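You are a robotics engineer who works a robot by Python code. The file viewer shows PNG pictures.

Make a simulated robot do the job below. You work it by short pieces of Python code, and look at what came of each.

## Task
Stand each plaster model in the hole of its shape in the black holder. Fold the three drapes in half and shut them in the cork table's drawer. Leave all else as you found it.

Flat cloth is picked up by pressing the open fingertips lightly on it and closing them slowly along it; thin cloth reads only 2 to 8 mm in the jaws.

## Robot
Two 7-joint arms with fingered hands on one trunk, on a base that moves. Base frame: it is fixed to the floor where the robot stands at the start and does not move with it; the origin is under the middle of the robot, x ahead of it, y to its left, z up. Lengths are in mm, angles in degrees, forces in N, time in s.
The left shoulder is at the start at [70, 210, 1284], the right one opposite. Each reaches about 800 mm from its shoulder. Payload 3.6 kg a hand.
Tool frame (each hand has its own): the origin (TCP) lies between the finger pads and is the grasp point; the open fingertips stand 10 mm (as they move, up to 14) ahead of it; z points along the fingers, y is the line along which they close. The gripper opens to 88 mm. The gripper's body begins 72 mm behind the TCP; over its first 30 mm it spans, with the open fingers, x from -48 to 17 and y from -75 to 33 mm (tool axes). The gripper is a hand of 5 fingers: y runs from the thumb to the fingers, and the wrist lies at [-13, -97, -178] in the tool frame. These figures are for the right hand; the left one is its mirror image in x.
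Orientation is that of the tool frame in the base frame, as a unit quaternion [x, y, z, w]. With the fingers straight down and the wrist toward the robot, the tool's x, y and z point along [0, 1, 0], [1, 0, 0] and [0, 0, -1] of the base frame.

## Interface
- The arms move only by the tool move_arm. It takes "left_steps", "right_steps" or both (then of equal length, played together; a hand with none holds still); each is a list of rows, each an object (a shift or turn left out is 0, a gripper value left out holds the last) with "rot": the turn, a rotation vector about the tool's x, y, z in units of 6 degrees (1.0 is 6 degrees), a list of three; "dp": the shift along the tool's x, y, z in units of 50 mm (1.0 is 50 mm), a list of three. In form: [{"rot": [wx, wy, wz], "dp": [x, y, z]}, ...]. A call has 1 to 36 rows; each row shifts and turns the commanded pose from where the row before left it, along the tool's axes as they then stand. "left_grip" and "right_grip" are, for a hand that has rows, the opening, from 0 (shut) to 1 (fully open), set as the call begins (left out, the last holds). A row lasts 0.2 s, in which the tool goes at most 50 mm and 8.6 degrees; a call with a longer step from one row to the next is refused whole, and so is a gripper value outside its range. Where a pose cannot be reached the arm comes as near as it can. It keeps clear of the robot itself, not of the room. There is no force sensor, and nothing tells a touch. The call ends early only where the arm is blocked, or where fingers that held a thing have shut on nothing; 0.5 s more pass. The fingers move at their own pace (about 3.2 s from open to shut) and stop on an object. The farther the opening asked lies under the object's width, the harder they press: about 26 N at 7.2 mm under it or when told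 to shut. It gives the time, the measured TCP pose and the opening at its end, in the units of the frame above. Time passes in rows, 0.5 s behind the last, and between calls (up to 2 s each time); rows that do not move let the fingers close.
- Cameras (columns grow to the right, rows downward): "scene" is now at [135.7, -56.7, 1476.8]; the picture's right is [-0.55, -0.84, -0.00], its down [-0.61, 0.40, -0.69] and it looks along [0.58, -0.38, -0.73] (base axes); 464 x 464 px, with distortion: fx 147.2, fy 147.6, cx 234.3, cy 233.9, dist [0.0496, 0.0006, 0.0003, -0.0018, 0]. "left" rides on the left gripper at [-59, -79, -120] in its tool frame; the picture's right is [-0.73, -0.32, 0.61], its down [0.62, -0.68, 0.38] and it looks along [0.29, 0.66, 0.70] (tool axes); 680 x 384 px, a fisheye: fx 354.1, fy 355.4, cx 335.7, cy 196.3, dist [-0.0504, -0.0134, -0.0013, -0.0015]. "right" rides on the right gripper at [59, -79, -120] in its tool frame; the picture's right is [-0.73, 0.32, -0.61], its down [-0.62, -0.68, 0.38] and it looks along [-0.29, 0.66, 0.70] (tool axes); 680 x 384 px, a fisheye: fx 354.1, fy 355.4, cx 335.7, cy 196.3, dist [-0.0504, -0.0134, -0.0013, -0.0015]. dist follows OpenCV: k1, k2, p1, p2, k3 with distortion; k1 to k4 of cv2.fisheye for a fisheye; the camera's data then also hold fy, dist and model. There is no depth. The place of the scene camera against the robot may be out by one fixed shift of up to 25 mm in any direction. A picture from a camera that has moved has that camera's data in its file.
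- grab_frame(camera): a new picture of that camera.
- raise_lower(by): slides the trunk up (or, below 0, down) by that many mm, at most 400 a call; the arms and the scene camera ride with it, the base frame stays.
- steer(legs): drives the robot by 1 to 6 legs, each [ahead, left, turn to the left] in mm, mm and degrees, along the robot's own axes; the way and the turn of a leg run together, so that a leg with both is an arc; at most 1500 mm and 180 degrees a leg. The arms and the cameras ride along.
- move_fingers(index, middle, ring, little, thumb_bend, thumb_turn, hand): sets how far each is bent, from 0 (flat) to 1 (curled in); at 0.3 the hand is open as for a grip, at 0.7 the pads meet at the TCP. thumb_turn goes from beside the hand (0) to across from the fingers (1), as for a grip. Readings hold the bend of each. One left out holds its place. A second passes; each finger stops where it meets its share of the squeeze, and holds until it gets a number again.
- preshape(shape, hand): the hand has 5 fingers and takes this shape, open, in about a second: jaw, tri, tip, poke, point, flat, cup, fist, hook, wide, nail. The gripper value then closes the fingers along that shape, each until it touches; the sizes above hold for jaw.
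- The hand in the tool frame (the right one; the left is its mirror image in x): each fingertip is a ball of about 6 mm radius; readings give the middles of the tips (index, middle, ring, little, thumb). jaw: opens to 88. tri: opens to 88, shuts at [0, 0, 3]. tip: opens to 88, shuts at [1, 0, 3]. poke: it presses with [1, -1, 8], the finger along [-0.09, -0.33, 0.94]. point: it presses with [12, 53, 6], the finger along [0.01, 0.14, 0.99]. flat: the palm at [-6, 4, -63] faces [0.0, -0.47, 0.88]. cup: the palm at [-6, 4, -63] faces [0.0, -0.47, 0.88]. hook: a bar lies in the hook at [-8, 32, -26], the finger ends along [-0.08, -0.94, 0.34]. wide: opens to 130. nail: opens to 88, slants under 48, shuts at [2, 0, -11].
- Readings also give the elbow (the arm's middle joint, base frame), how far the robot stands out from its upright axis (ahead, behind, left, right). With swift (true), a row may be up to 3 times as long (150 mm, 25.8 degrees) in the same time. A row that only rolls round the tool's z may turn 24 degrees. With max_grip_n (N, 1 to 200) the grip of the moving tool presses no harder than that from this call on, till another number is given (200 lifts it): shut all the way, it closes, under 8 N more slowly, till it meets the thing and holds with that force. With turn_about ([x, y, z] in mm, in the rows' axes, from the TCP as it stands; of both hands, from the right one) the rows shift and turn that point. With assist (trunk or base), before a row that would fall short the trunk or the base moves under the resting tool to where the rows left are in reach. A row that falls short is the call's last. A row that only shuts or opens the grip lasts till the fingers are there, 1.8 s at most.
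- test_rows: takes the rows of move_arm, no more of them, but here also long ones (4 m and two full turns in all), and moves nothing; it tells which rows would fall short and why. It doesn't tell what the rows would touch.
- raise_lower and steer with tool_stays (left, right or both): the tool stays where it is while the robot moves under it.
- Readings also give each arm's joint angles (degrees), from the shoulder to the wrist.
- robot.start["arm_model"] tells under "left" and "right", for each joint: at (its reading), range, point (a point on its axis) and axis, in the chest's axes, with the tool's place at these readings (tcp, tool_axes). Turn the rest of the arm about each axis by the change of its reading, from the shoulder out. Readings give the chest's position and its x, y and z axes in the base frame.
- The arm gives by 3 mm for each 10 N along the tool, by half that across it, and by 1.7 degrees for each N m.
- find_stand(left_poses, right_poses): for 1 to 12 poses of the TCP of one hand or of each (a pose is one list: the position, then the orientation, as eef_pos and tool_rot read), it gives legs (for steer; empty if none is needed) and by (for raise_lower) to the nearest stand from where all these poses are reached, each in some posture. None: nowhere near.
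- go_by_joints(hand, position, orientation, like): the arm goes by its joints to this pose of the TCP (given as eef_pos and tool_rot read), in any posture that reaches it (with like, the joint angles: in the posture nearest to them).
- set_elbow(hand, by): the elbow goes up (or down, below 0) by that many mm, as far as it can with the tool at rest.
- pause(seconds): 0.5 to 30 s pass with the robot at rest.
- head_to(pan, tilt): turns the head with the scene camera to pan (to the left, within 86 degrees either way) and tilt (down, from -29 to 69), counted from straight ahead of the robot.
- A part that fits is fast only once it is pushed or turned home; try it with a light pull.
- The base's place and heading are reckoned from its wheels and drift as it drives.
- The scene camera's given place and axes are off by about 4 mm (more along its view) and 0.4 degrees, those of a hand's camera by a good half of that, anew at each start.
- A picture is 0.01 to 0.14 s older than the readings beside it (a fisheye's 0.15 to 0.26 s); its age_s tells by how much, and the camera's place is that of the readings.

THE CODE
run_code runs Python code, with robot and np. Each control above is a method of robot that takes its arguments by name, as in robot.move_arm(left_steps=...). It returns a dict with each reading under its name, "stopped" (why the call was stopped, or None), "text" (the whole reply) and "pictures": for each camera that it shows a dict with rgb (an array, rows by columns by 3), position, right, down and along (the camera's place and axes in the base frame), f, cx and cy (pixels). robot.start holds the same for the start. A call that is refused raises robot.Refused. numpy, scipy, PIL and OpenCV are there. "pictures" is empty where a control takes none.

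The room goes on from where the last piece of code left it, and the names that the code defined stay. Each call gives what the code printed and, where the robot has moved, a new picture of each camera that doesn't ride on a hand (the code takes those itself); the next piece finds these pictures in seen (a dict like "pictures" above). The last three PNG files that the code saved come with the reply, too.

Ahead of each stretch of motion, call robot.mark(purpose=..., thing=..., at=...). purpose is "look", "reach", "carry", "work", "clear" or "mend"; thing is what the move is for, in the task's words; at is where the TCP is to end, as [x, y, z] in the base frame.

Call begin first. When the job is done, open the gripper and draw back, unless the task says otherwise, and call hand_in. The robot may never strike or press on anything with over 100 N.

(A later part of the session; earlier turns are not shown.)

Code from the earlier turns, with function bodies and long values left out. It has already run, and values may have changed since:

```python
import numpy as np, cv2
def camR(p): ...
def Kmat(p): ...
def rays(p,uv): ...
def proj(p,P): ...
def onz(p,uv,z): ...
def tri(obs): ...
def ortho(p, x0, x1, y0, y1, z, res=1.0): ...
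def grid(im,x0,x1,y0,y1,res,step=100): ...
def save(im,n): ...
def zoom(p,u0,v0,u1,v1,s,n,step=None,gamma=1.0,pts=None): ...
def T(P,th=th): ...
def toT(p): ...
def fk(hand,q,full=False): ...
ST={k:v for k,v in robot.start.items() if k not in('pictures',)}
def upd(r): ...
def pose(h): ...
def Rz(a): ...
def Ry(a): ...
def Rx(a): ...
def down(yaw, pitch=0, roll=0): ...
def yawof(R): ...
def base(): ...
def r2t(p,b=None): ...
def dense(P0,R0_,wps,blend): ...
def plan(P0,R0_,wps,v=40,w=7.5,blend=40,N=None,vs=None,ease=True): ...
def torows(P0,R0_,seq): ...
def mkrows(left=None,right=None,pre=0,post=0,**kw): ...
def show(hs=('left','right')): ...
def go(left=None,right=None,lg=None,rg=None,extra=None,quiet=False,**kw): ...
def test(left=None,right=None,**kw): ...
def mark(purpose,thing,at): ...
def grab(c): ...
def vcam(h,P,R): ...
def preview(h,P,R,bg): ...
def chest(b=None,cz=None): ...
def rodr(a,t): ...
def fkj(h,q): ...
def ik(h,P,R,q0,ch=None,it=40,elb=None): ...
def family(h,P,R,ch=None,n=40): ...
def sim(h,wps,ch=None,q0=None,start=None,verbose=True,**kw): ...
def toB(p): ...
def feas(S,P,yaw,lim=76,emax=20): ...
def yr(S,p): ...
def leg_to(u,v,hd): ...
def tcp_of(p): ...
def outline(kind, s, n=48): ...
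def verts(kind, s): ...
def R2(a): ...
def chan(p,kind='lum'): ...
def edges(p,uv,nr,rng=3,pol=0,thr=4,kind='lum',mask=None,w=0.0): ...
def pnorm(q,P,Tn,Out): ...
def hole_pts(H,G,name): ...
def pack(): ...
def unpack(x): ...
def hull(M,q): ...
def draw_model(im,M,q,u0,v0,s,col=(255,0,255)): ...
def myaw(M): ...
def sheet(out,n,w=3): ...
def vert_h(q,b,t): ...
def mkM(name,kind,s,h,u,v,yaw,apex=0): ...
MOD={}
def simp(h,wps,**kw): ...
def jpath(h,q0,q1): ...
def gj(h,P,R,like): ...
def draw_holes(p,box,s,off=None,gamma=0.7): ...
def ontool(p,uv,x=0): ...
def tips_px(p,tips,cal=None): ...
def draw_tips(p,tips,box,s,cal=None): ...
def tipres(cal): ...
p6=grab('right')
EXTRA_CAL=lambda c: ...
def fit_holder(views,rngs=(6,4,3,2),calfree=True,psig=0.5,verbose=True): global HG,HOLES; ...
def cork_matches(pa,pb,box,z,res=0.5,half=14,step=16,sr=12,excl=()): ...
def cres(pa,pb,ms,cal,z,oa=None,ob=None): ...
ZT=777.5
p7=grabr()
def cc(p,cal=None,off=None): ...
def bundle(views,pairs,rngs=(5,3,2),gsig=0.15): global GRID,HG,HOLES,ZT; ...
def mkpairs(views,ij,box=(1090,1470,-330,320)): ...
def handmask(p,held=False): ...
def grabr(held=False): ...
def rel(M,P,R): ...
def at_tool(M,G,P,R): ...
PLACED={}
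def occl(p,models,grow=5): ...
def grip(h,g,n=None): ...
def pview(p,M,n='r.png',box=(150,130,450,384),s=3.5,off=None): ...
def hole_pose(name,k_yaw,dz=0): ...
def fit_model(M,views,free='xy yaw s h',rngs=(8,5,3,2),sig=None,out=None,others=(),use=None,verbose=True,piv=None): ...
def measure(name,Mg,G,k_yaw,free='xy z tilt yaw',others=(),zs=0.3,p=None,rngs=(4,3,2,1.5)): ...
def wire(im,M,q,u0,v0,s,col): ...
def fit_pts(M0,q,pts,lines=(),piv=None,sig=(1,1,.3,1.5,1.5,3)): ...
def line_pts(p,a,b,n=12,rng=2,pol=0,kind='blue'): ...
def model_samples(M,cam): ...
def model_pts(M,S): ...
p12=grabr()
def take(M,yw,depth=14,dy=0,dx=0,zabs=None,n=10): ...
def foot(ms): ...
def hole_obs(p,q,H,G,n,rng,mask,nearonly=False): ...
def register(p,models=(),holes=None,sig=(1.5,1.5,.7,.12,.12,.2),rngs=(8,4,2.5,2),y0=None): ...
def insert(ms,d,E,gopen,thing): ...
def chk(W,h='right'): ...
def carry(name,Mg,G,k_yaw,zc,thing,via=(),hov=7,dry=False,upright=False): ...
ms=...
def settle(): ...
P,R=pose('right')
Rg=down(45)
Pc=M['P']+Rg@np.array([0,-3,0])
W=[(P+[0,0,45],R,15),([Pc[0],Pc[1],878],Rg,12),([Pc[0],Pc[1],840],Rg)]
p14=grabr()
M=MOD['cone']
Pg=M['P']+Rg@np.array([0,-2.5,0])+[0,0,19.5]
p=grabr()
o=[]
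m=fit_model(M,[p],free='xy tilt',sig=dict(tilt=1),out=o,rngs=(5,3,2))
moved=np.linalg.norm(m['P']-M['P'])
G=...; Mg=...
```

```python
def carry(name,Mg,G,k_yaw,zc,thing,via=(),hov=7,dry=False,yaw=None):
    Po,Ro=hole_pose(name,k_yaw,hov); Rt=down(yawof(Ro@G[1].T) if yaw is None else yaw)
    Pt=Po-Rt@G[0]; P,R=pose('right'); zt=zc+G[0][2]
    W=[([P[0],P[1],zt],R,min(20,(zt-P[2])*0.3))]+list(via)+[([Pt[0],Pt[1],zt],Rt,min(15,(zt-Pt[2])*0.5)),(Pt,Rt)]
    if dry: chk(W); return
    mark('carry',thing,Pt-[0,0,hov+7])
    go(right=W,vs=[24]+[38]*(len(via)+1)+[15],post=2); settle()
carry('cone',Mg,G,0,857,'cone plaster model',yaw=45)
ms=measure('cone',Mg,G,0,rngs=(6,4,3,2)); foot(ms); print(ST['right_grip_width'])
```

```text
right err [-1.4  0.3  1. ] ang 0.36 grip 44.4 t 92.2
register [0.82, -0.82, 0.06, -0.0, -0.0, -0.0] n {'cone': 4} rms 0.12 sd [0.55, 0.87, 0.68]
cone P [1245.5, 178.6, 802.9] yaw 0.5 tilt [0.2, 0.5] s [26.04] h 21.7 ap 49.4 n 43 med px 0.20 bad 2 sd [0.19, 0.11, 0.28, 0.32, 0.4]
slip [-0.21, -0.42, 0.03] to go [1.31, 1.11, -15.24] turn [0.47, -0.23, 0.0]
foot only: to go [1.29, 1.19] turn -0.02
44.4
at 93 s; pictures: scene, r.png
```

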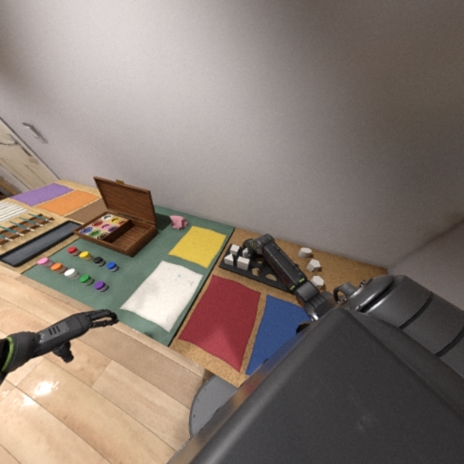

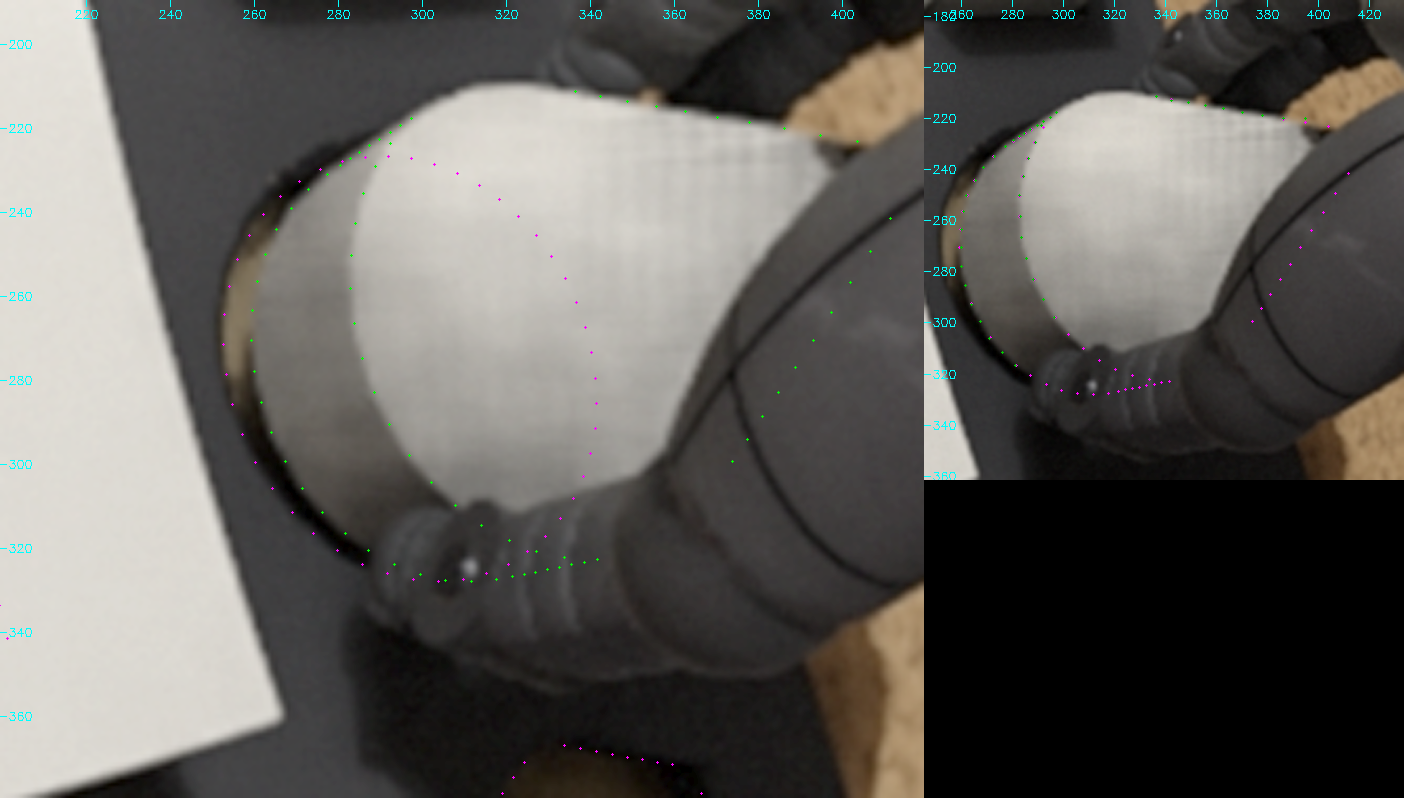

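```python
def xcheck(ms,names):
    o=[]; V=dict(p=ms['p'],off=ms['off'],mmask=handmask(ms['p'])|occl(ms['p'],[ms['M']],3))
    for n in names:
        m=fit_model(PLACED[n],[V],free='xy yaw',rngs=(4,3,2),use=('top','crease','sil'),out=o,verbose=False,others=[PLACED[k] for k in PLACED if k!=n]); print(n,'seen - stored',np.round(m['P']-PLACED[n]['P'],2).tolist())
    sheet(o,'a.png')
xcheck(ms,['cube','rect','tri'])
```

```text
cube seen - stored [0.68, 0.25, 0.0]
rect seen - stored [0.3, 0.36, 0.0]
tri seen - stored [0.33, -0.2, 0.0]
at 93 s; pictures: a.png
```

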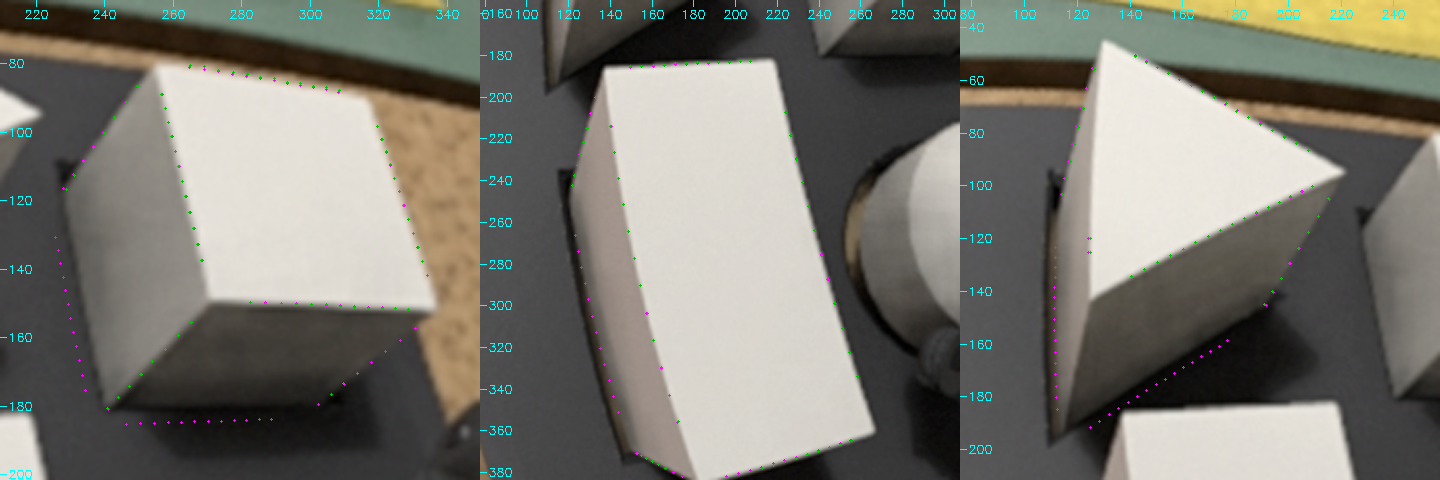

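```python
insert(ms,ms['d']+[0.3,0.1,0.3],[0,0,0],0.72,'cone plaster model')
```

```text
stopped None err [-0.   0.3  1.1]
register: nothing
cone P [1247.1, 180.2, 788.7] yaw 0.5 tilt [0.1, 0.4] s [26.04] h 21.7 ap 49.4 n 27 med px 0.16 bad 1 sd [0.16]
right width 54.9 tips [[6.9, 33.5, 4.2], [-8.0, 31.3, 3.5], [-0.3, -30.1, 3.7]] t 96.1
register: nothing
cone P [1246.8, 179.3, 787.0] yaw 0.4 tilt [0.0, 0.0] s [26.04] h 21.7 ap 49.4 n 28 med px 0.12 bad 1 sd [0.5, 0.24, 0.74]
at 96 s; pictures: scene, r.png
```

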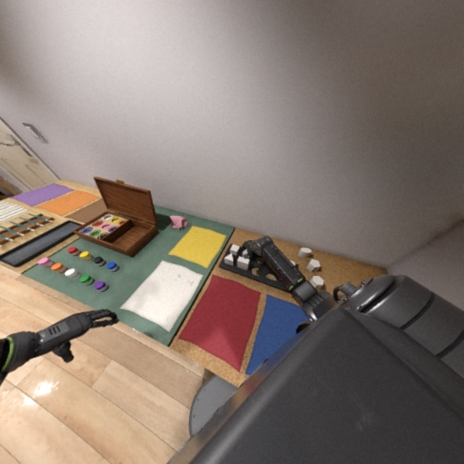

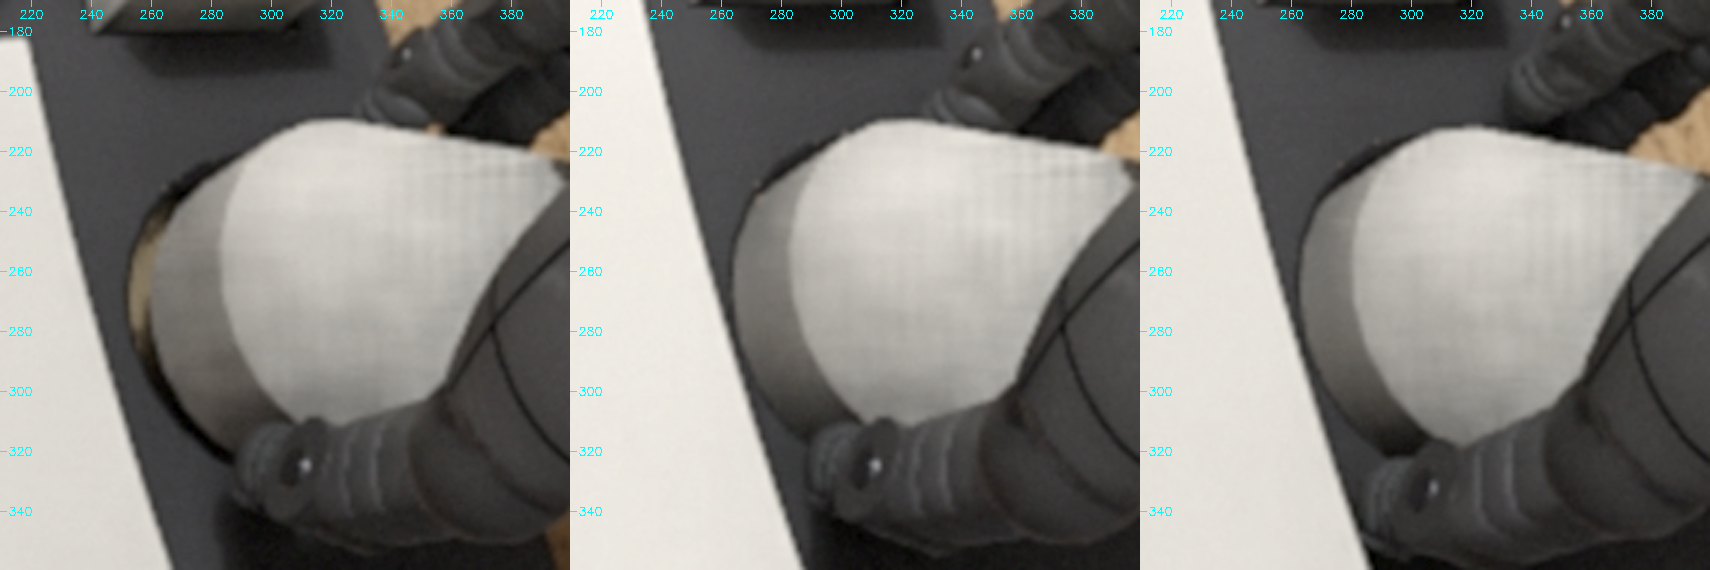

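```python
settle(); print(ST['right_grip_width'],ST['right_fingertips'],ST['right_bend'],pose('right')[0])
p=grabr(True); im=draw_tips(p,ST['right_fingertips'],(220,160,440,384),4.5); save(im,'r.png')
```

```text
50.7 [[7.3, 32.1, 3.2], [-6.5, 30.0, 3.1], [-20.3, -5.9, -50.7], [-30.4, -5.8, -55.5], [-0.1, -33.5, 1.7]] [0.46, 0.49, 0.98, 1.0, 0.47, 0.99] [1247.4  181.6  807.4]
at 97 s; pictures: scene, r.png
```

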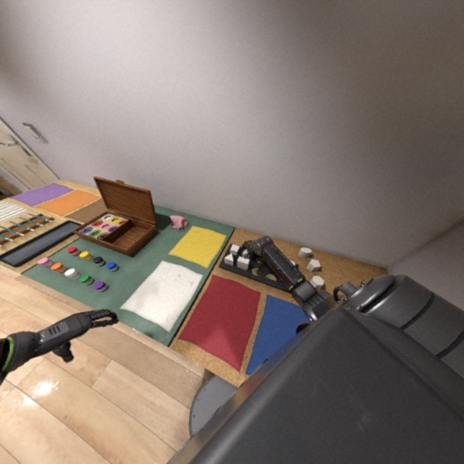

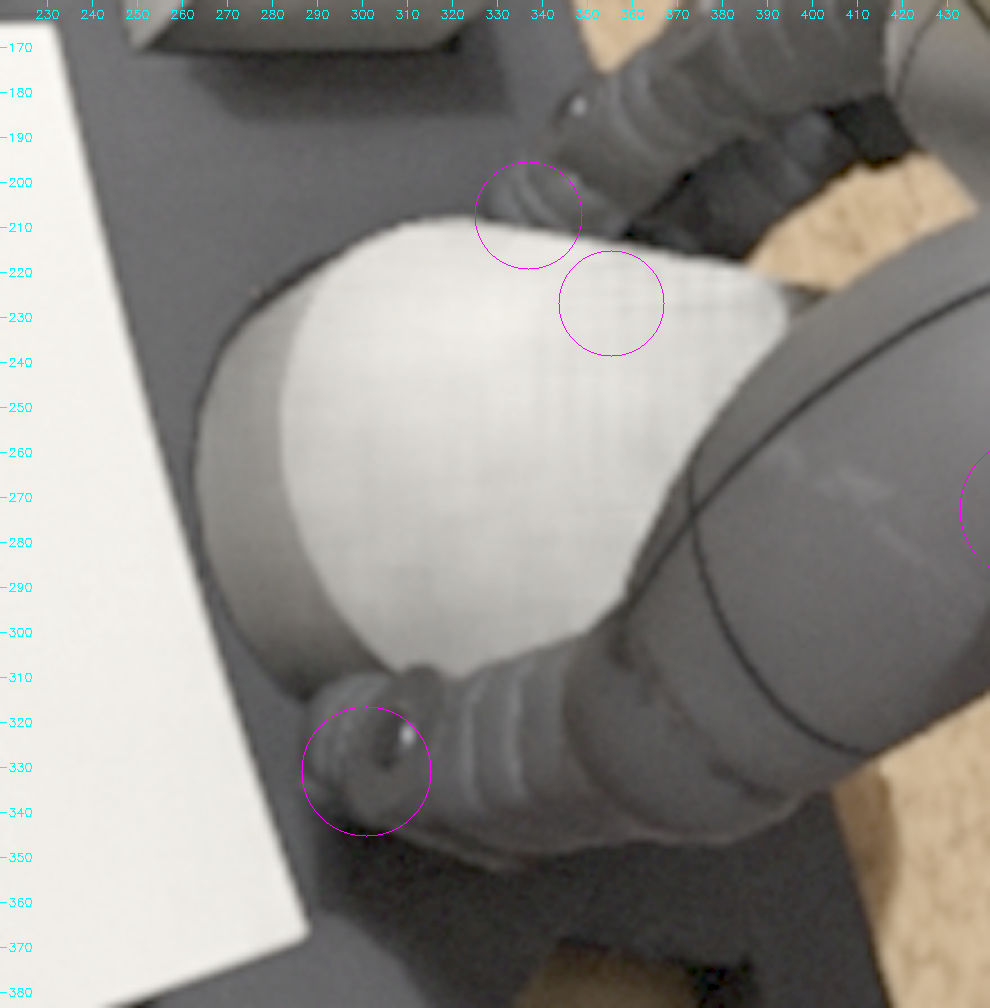

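```python
r=upd(robot.move_arm(right_steps=[{'dp':[0,0,0]}],right_grip=0.80,max_grip_n=200)); print(r['stopped'],ST['t'],ST['right_grip_width'],ST['right_fingertips'],pose('right')[0])
p=grabr(True); a=draw_tips(p,ST['right_fingertips'],(220,160,440,384),3.4)
settle(); print(ST['t'],ST['right_grip_width'],ST['right_fingertips'])
p=grabr(True); b=draw_tips(p,ST['right_fingertips'],(220,160,440,384),3.4); save(np.hstack([a,b]),'r.png')
```

```text
None 97.7 70.2 [[6.6, 40.7, 3.1], [-7.6, 42.2, 2.7], [-21.3, -5.3, -46.4], [-31.1, -6.7, -52.2], [0.7, -41.9, 2.6]] [1246.8  181.3  807.8]
98.2 70.5 [[6.6, 40.7, 3.1], [-7.6, 42.2, 2.7], [-21.3, -5.3, -46.4], [-31.1, -6.7, -52.2], [0.7, -41.9, 2.6]]
at 98 s; pictures: scene, r.png
```

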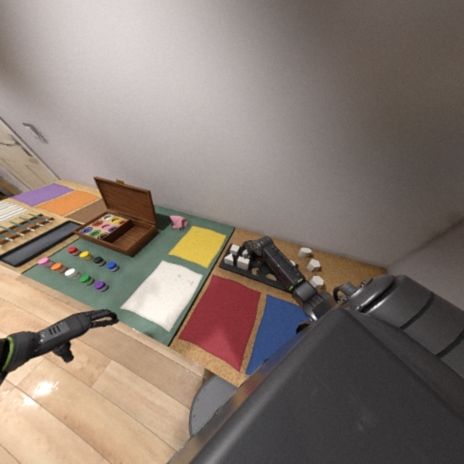

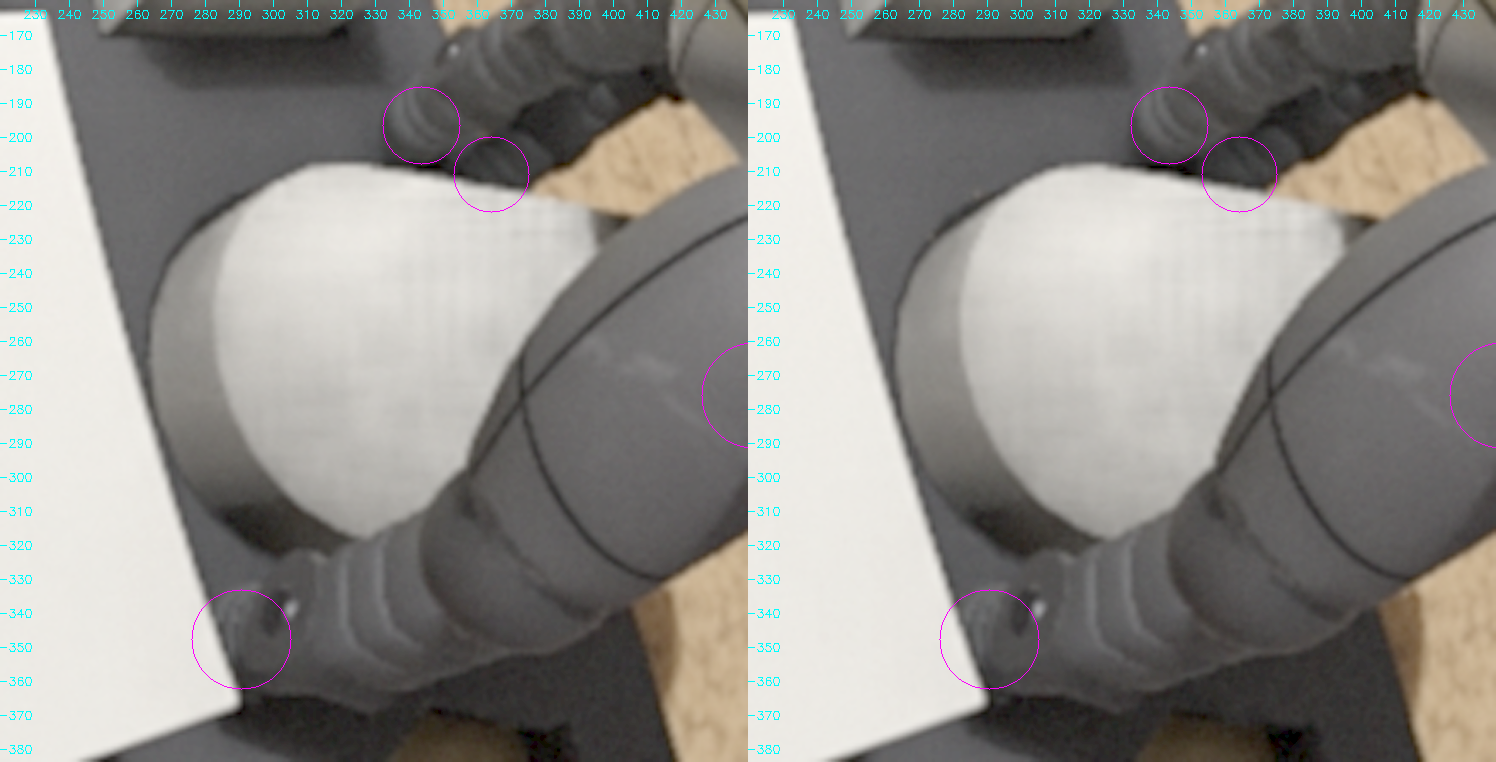

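```python
def grip(h,g,n=None):
    a={h+'_steps':[{'dp':[0,0,0]}],h+'_grip':float(g),'max_grip_n':n or 200}
    r=upd(robot.move_arm(**a))
    if r['stopped']: print('STOPPED',r['stopped'])
    print(h,'width',ST[h+'_grip_width'],'tips',[ST[h+'_fingertips'][i] for i in(0,1,4)],'t',ST['t']); return r
MOD['hex']=M=fit_model(MOD['hex'],[p12,p14],rngs=(4,3,2))
def reach_take(M,yw,zt,gopen,thing,depth=14,dy=0,dx=0,zabs=None,n=10,dry=False,tail=[]):
    P,R=pose('right'); Rg=down(yw); Pg=M['P']+[0,0,M['h']-depth]+Rg@np.array([dx,dy,0])
    if zabs: Pg[2]=zabs
    ztop=max(M['P'][2]+M['h']+16,Pg[2]+25)
    W=[([P[0],P[1],zt],R,min(18,(zt-P[2])*.35)),([Pg[0],Pg[1],zt],Rg,min(15,max(zt-ztop,4))),([Pg[0],Pg[1],min(ztop,zt-5)],Rg,0)]
    if dry: chk(W+[(Pg,Rg)]+tail); return
    mark('reach',thing,Pg)
    go(right=W,vs=[24,42,20],rg=gopen,post=1); settle()
    p=grabr(); o=[]; m=fit_model(M,[p],free='xy yaw',sig=dict(xy=3,yaw=3),out=o,rngs=(6,4,3,2)); sheet(o,'b.png')
    assert np.linalg.norm(m['P']-M['P'])<5
    dyaw=0 if M['kind']=='circ' else myaw(m)-myaw(M)
    return take(m,yw+dyaw,depth,dy,dx,zabs,n)
reach_take(M,myaw(M),876,0.70,'hexagonal plaster model',dry=True,tail=[([1247,106,890],down(60))])
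Mg,G,pg=reach_take(M,myaw(M),876,0.70,'hexagonal plaster model',dy=-0.5)
```

```text
hex P [1213.9, -166.0, 778.8] yaw 23.2 tilt [0.0, 0.0] s [20.63] h 53.6 ap 0.0 n 166 med px 0.17 bad 4 sd [0.06, 0.07, 0.25, 0.05, 0.1]
   [1247.  181.  876.] yaw   45 err 0.0 q [  2.  27.   5.  99.  21. -66.  10.] elb [1009. -126. 1013.] margin j6 15
   [1214. -166.  876.] yaw   23 err 0.0 q [-51.  21.  49. 114.  45. -49.   3.] elb [ 860. -321. 1094.] margin j1 15
   [1214. -166.  848.] yaw   23 err 0.0 q [-49.  20.  46. 110.  44. -45.   1.] elb [ 860. -313. 1085.] margin j1 17
   [1214. -166.  818.] yaw   23 err 0.0 q [-47.  20.  43. 105.  43. -41.  -1.] elb [ 863. -305. 1075.] margin j1 19
   [1247  106  890] yaw   60 err 0.0 q [-13.  41.  12. 104.  46. -59.  -5.] elb [1029. -214. 1058.] margin j1 20
every row is in reach
right err [-0.6 -0.3  1.2] ang 0.60 grip 61.2 t 101.6
hex P [1214.1, -165.5, 778.8] yaw 23.7 tilt [0.0, 0.0] s [20.63] h 53.6 ap 0.0 n 61 med px 0.22 bad 5 sd [0.1, 0.13, 0.45]
right err [0.3 0.3 0.5] ang 0.19 grip 61.2 t 103.1
right width 36.3 tips [[6.3, 23.4, 3.3], [-7.5, 22.6, 3.3], [-0.4, -26.2, 2.3]] t 105.2
hex P [1214.0, -165.5, 778.9] yaw 24.0 tilt [-0.4, 0.1] s [20.63] h 53.6 ap 0.0 n 44 med px 0.15 bad 2 sd [0.29, 0.21, 0.27, 0.24, 0.22, 0.51]
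in hand [-0.1  0.3 39.9]
at 105 s; pictures: scene, b.png, a.png
```

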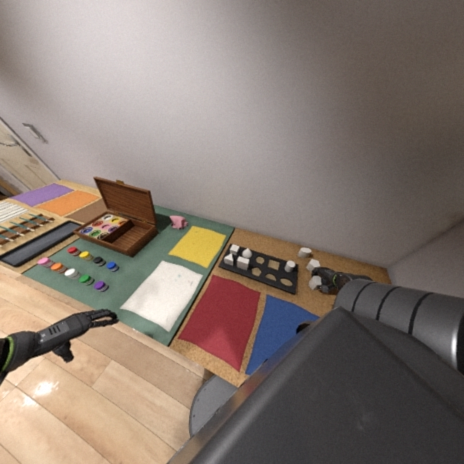

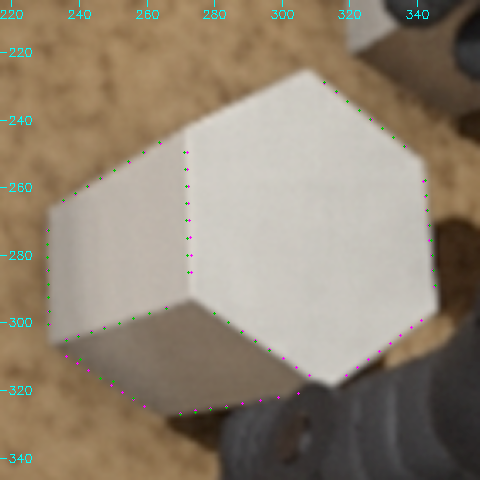

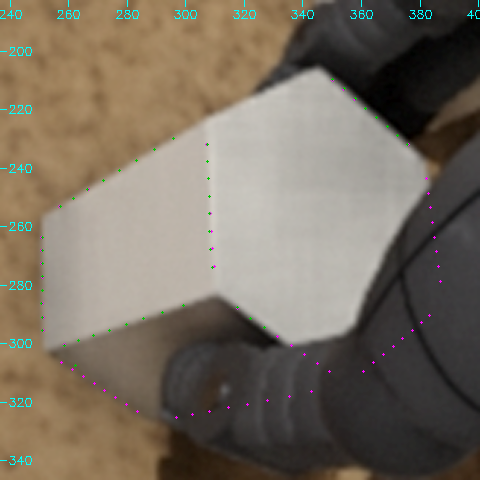

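```python
carry('hex',Mg,G,60,855,'hexagonal plaster model')
ms=measure('hex',Mg,G,60,rngs=(6,4,3,2)); foot(ms); xcheck(ms,['rect','cone'])
```

```text
right err [-1.   0.5 -0.9] ang 0.45 grip 36.0 t 109.0
register [0.82, -0.41, -0.15, -0.01, -0.0, 0.0] n {'hex': 4, 'pent': 18} rms 0.10 sd [0.2, 0.28, 0.56]
hex P [1247.2, 103.7, 800.9] yaw 60.7 tilt [-1.4, 0.7] s [20.63] h 53.6 ap 0.0 n 56 med px 0.13 bad 1 sd [0.16, 0.14, 0.25, 0.23, 0.19, 0.4]
slip [0.48, -0.93, 0.22] to go [0.21, 2.23, -13.29] turn [0.7, 1.42, -0.27]
foot only: to go [0.09, 2.42] turn 0.21
rect seen - stored [-0.12, 0.09, 0.0]
cone seen - stored [0.98, 1.85, 0.0]
at 110 s; pictures: scene, r.png, a.png
```

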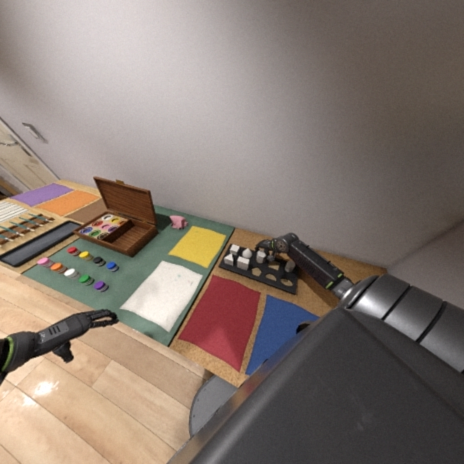

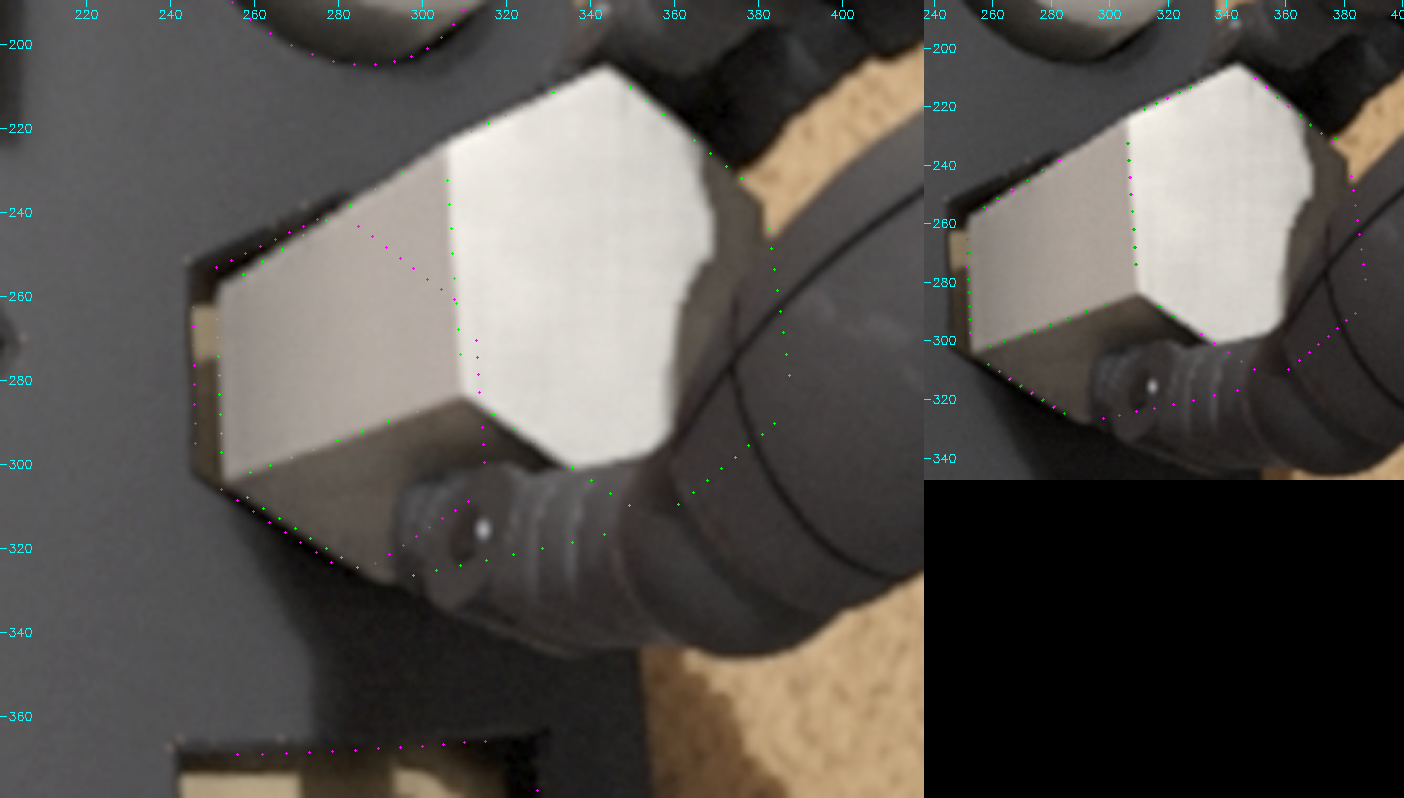

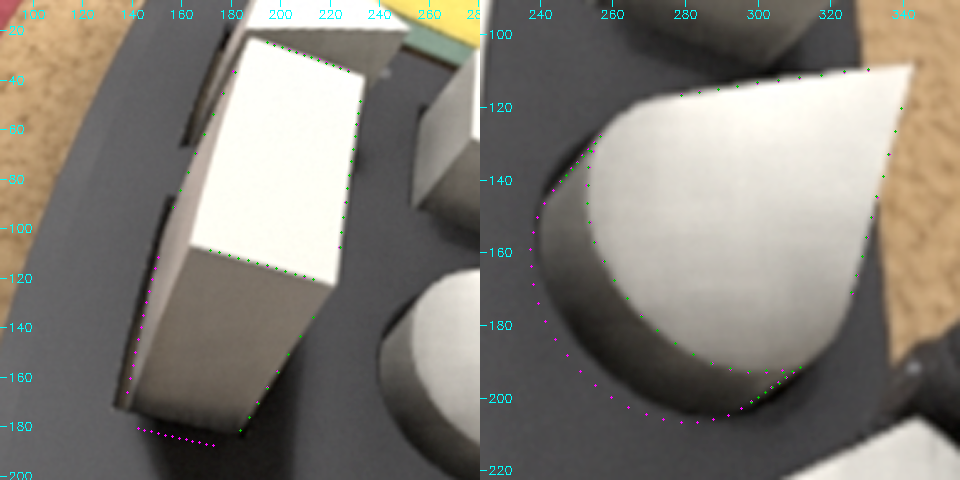

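```python
insert(ms,ms['d']+[-0.05,0.1,0],ms['E']*[.8,.8,0],0.62,'hexagonal plaster model')
```

```text
stopped None err [0.7 0.5 0.1]
register [0.16, -0.26, 0.0, -0.0, -0.0, 0.01] n {'pent': 18} rms 0.06 sd [0.19, 0.27, 0.7]
hex P [1247.5, 106.7, 787.5] yaw 60.7 tilt [-0.5, -0.0] s [20.63] h 53.6 ap 0.0 n 39 med px 0.18 bad 0 sd [0.13]
right width 57.6 tips [[6.8, 32.4, 4.0], [-7.4, 33.4, 3.9], [0.0, -34.8, 2.3]] t 113.0
register [0.96, -0.51, 0.03, -0.0, -0.0, -0.0] n {'pent': 18} rms 0.07 sd [0.18, 0.28, 0.7]
hex P [1247.3, 106.5, 787.7] yaw 60.4 tilt [0.0, 0.0] s [20.63] h 53.6 ap 0.0 n 42 med px 0.07 bad 0 sd [0.32, 0.24, 0.48, 0.38]
at 113 s; pictures: scene, r.png
```

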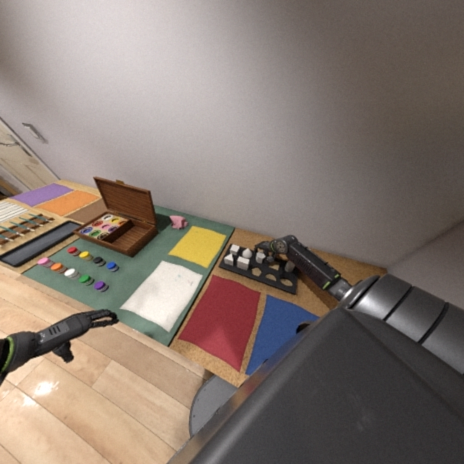

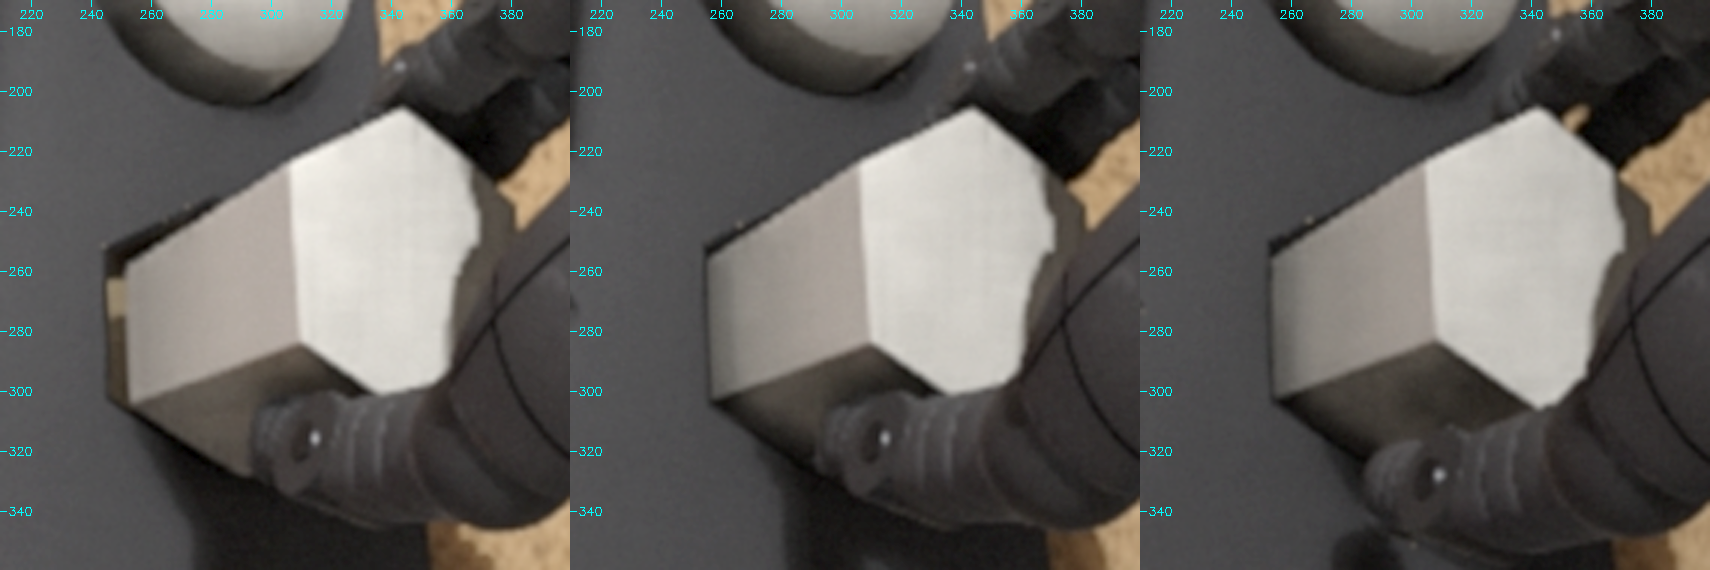

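```python
q=cc(p14); o=[]
T_=onz(q,[(330,41),(368,96)],ZT+52); print(T_); d=T_[0]-T_[1]
m=mkM('ell','ell',[16,27.8],52,*T_.mean(0)[:2],np.degrees(np.arctan2(d[1],d[0]))-90)
MOD['pent']=fit_model(MOD['pent'],[p14,p12],rngs=(4,3,2),others=[MOD['hex']])
m=fit_model(m,[p14],free='xy yaw h',rngs=(10,6,4),others=[MOD['pent']],out=o)
MOD['ell']=m=fit_model(m,[p14,p6,p7],rngs=(6,4,3,2),others=[MOD['pent']],out=o); sheet(o,'a.png',4)
M=MOD['pent']
reach_take(M,myaw(M)-72,876,0.74,'',dry=True,dy=1,tail=[([1309,-153,888],down(33)),([1174,105,888],down(0)),([1174,105,821],down(0))])
```

```text
[[1363.3  -82.9  830.8]
 [1382.  -132.4  830.8]]
pent P [1308.8, -153.1, 778.8] yaw 105.4 tilt [0.0, 0.0] s [20.98] h 47.5 ap 0.0 n 138 med px 0.14 bad 7 sd [0.16, 0.1, 0.28, 0.06, 0.14]
ell P [1374.5, -106.2, 778.8] yaw 13.5 tilt [0.0, 0.0] s [16.0, 27.8] h 50.7 ap 0.0 n 61 med px 0.08 bad 2 sd [0.94, 0.8, 1.18, 0.71]
ell P [1375.2, -105.9, 778.8] yaw 13.1 tilt [0.0, 0.0] s [15.83, 28.15] h 50.3 ap 0.0 n 114 med px 0.24 bad 19 sd [0.21, 0.21, 0.71, 0.22, 0.19, 0.17]
   [1248.  108.  876.] yaw   60 err 0.0 q [-12.  42.  10. 102.  47. -56.  -6.] elb [1031. -214. 1058.] margin j6 25
   [1310. -153.  876.] yaw   33 err 0.0 q [-42.  38.  46.  93.  62. -48. -14.] elb [ 962. -309. 1101.] margin j1 24
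   [1310. -153.  842.] yaw   33 err 0.0 q [-39.  37.  41.  88.  62. -44. -17.] elb [ 964. -299. 1090.] margin j1 27
   [1310. -153.  812.] yaw   33 err 0.0 q [-36.  37.  38.  82.  63. -40. -21.] elb [ 967. -289. 1080.] margin j1 30
   [1309 -153  888] yaw   33 err 0.0 q [-44.  39.  47.  95.  62. -49. -12.] elb [ 962. -313. 1107.] margin j1 22
   [1174  105  888] yaw    0 err 0.1 q [  68.   69. -111.  121.   26.  -81.  129.] elb [1168. -136. 1225.] margin j6 0
   [1174  105  821] yaw    0 err 0.0 q [  61.   62. -114.  110.   21.  -75.  135.] elb [1164. -108. 1193.] margin j6 2
every row is in reach
at 113 s; pictures: scene, a.png
```

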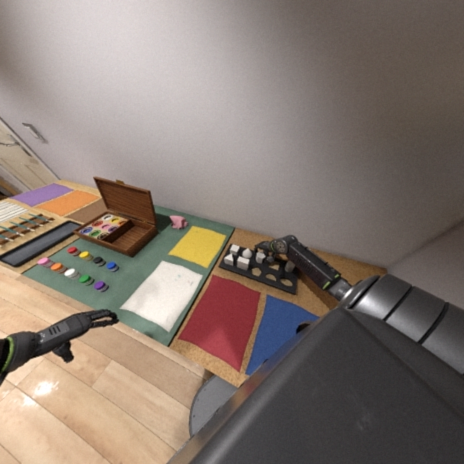

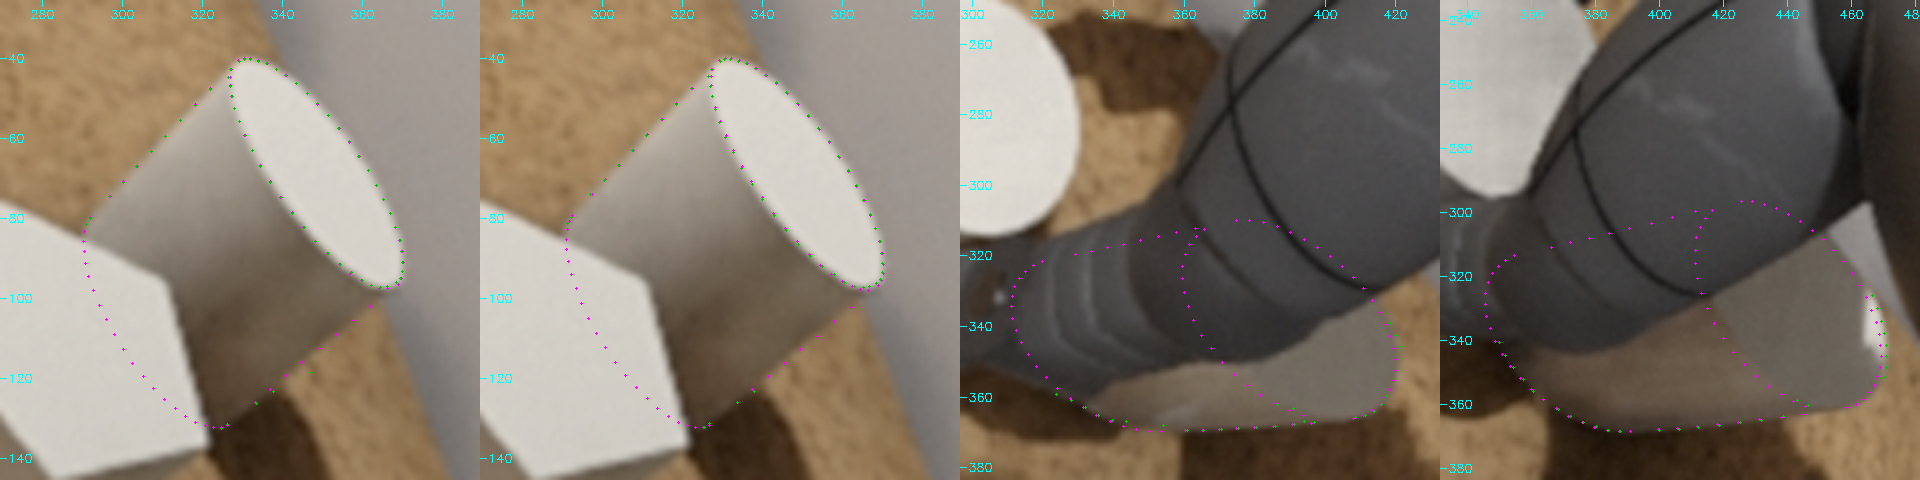

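```python
reach_take(M,myaw(M)-72,872,0.74,'',dry=True,dy=1,tail=[([1309,-153,843],down(33)),([1178,-140,843],down(15),50),([1174,105,843],down(0)),([1174,105,821],down(0)),([1174,105,872],down(0)),([1230,-348,872],down(39))])
```

```text
[1248.  108.  872.] yaw   60 err 0.0 q [-12.  42.  10. 101.  47. -56.  -6.] elb [1030. -213. 1057.] margin j6 25
   [1310. -153.  872.] yaw   33 err 0.0 q [-42.  38.  45.  93.  62. -47. -14.] elb [ 963. -309. 1101.] margin j1 24
   [1310. -153.  842.] yaw   33 err 0.0 q [-39.  38.  41.  88.  62. -43. -17.] elb [ 964. -300. 1091.] margin j1 27
   [1310. -153.  812.] yaw   33 err 0.0 q [-36.  37.  37.  82.  63. -40. -21.] elb [ 967. -289. 1081.] margin j1 30
   [1309 -153  843] yaw   33 err 0.0 q [-39.  38.  41.  88.  62. -43. -16.] elb [ 964. -301. 1092.] margin j1 27
   [1178 -140  843] yaw   15 err 0.0 q [-46.  10.  43. 119.  28. -50.  13.] elb [ 818. -285. 1062.] margin j1 20
   [1174  105  843] yaw    0 err 0.0 q [ -8.  -7.  19. 114. -25. -73.  35.] elb [840. -74. 978.] margin j6 8
   [1174  105  821] yaw    0 err 0.0 q [ -8.  -7.  19. 110. -25. -70.  37.] elb [839. -77. 978.] margin j6 11
   [1174  105  872] yaw    0 err 0.0 q [ -7.  -7.  18. 119. -25. -79.  33.] elb [845. -70. 977.] margin j6 2
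   [1230 -348  872] yaw   39 err 0.1 q [-57.  29.  64.  77.  97. -54. -63.] elb [ 892. -347. 1134.] margin j6 3
every row is in reach
at 113 s; pictures: scene
```

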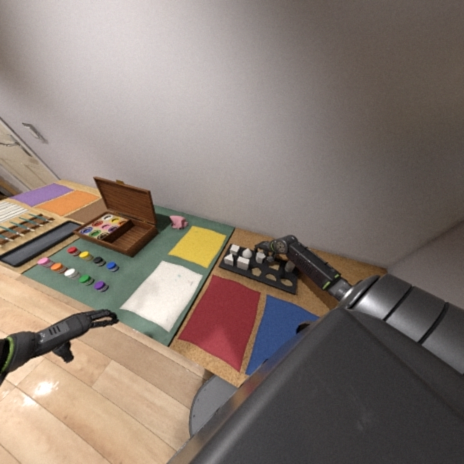

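```python
Mg,G,pg=reach_take(M,myaw(M)-72,872,0.74,'pentagonal plaster model',dy=1,depth=13)
```

```text
right err [-0.7 -0.8 -0.2] ang 0.17 grip 67.5 t 115.7
pent P [1309.3, -152.5, 778.8] yaw 105.4 tilt [0.0, 0.0] s [20.98] h 47.5 ap 0.0 n 68 med px 0.13 bad 0 sd [0.08, 0.08, 0.28]
right err [0.4 0.7 0.3] ang 0.18 grip 67.5 t 117.2
right width 36.0 tips [[6.8, 20.1, 2.6], [-8.5, 20.0, 3.0], [0.4, -30.0, 3.2]] t 119.4
pent P [1307.8, -153.5, 778.8] yaw 105.1 tilt [-0.4, 0.2] s [20.98] h 47.5 ap 0.0 n 54 med px 0.14 bad 0 sd [0.21, 0.15, 0.25, 0.23, 0.23, 0.28]
in hand [-0.3 -3.2 34.7]
at 119 s; pictures: scene, b.png, a.png
```

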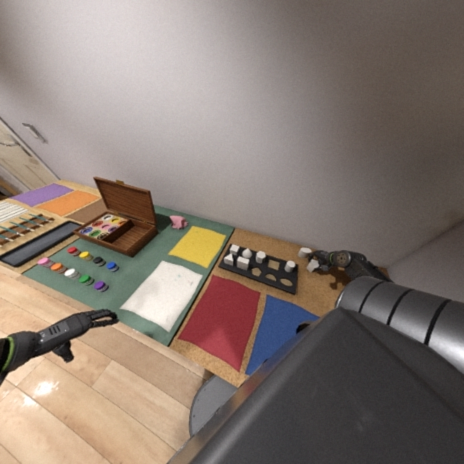

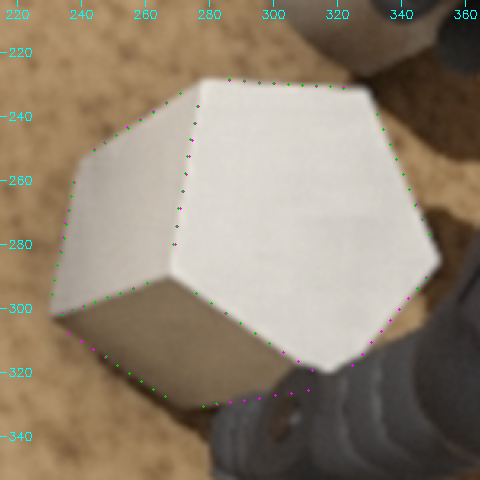

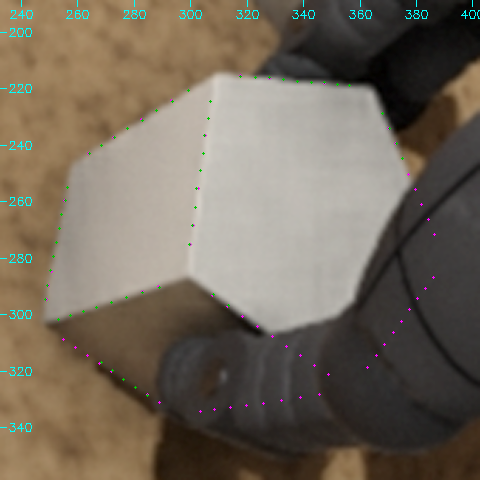

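```python
carry('pent',Mg,G,72,810,'pentagonal plaster model',via=[([1170,-140,845],down(15),50)],hov=6)
ms=measure('pent',Mg,G,72,rngs=(6,4,3,2)); foot(ms); xcheck(ms,['rect','hex']); show(['right'])
```

```text
right err [-0.7  0.3  0.3] ang 0.02 grip 35.1 t 122.8
register [0.25, -0.41, -0.18, 0.02, -0.0, -0.05] n {'pent': 10, 'ell': 16} rms 0.19 sd [0.3, 0.22, 0.45]
pent P [1173.4, 104.8, 801.0] yaw 73.1 tilt [-0.3, 0.6] s [20.98] h 47.5 ap 0.0 n 56 med px 0.11 bad 1 sd [0.17, 0.1, 0.24, 0.2, 0.24, 0.29]
slip [-0.49, -0.38, 0.03] to go [0.37, 0.54, -13.33] turn [0.59, 0.26, -0.65]
foot only: to go [0.36, 0.53] turn -0.30
rect seen - stored [0.2, -0.07, 0.0]
hex seen - stored [-0.1, 0.34, 0.0]
right [1176.4  105.8  835.9] yaw 0.8 z [0.0, 0.0, -1.0] grip 35.1 elbow [ 902.6 -140.8  983. ] q [-12.1, 10.4, 6.1, 113.0, -17.7, -78.7, 52.8]
t 123.3 base [660.8 -17.9  55.3] chest z 1283.8 out [480.0, 270.0, 540.0, 400.0]
at 123 s; pictures: scene, r.png, a.png
```

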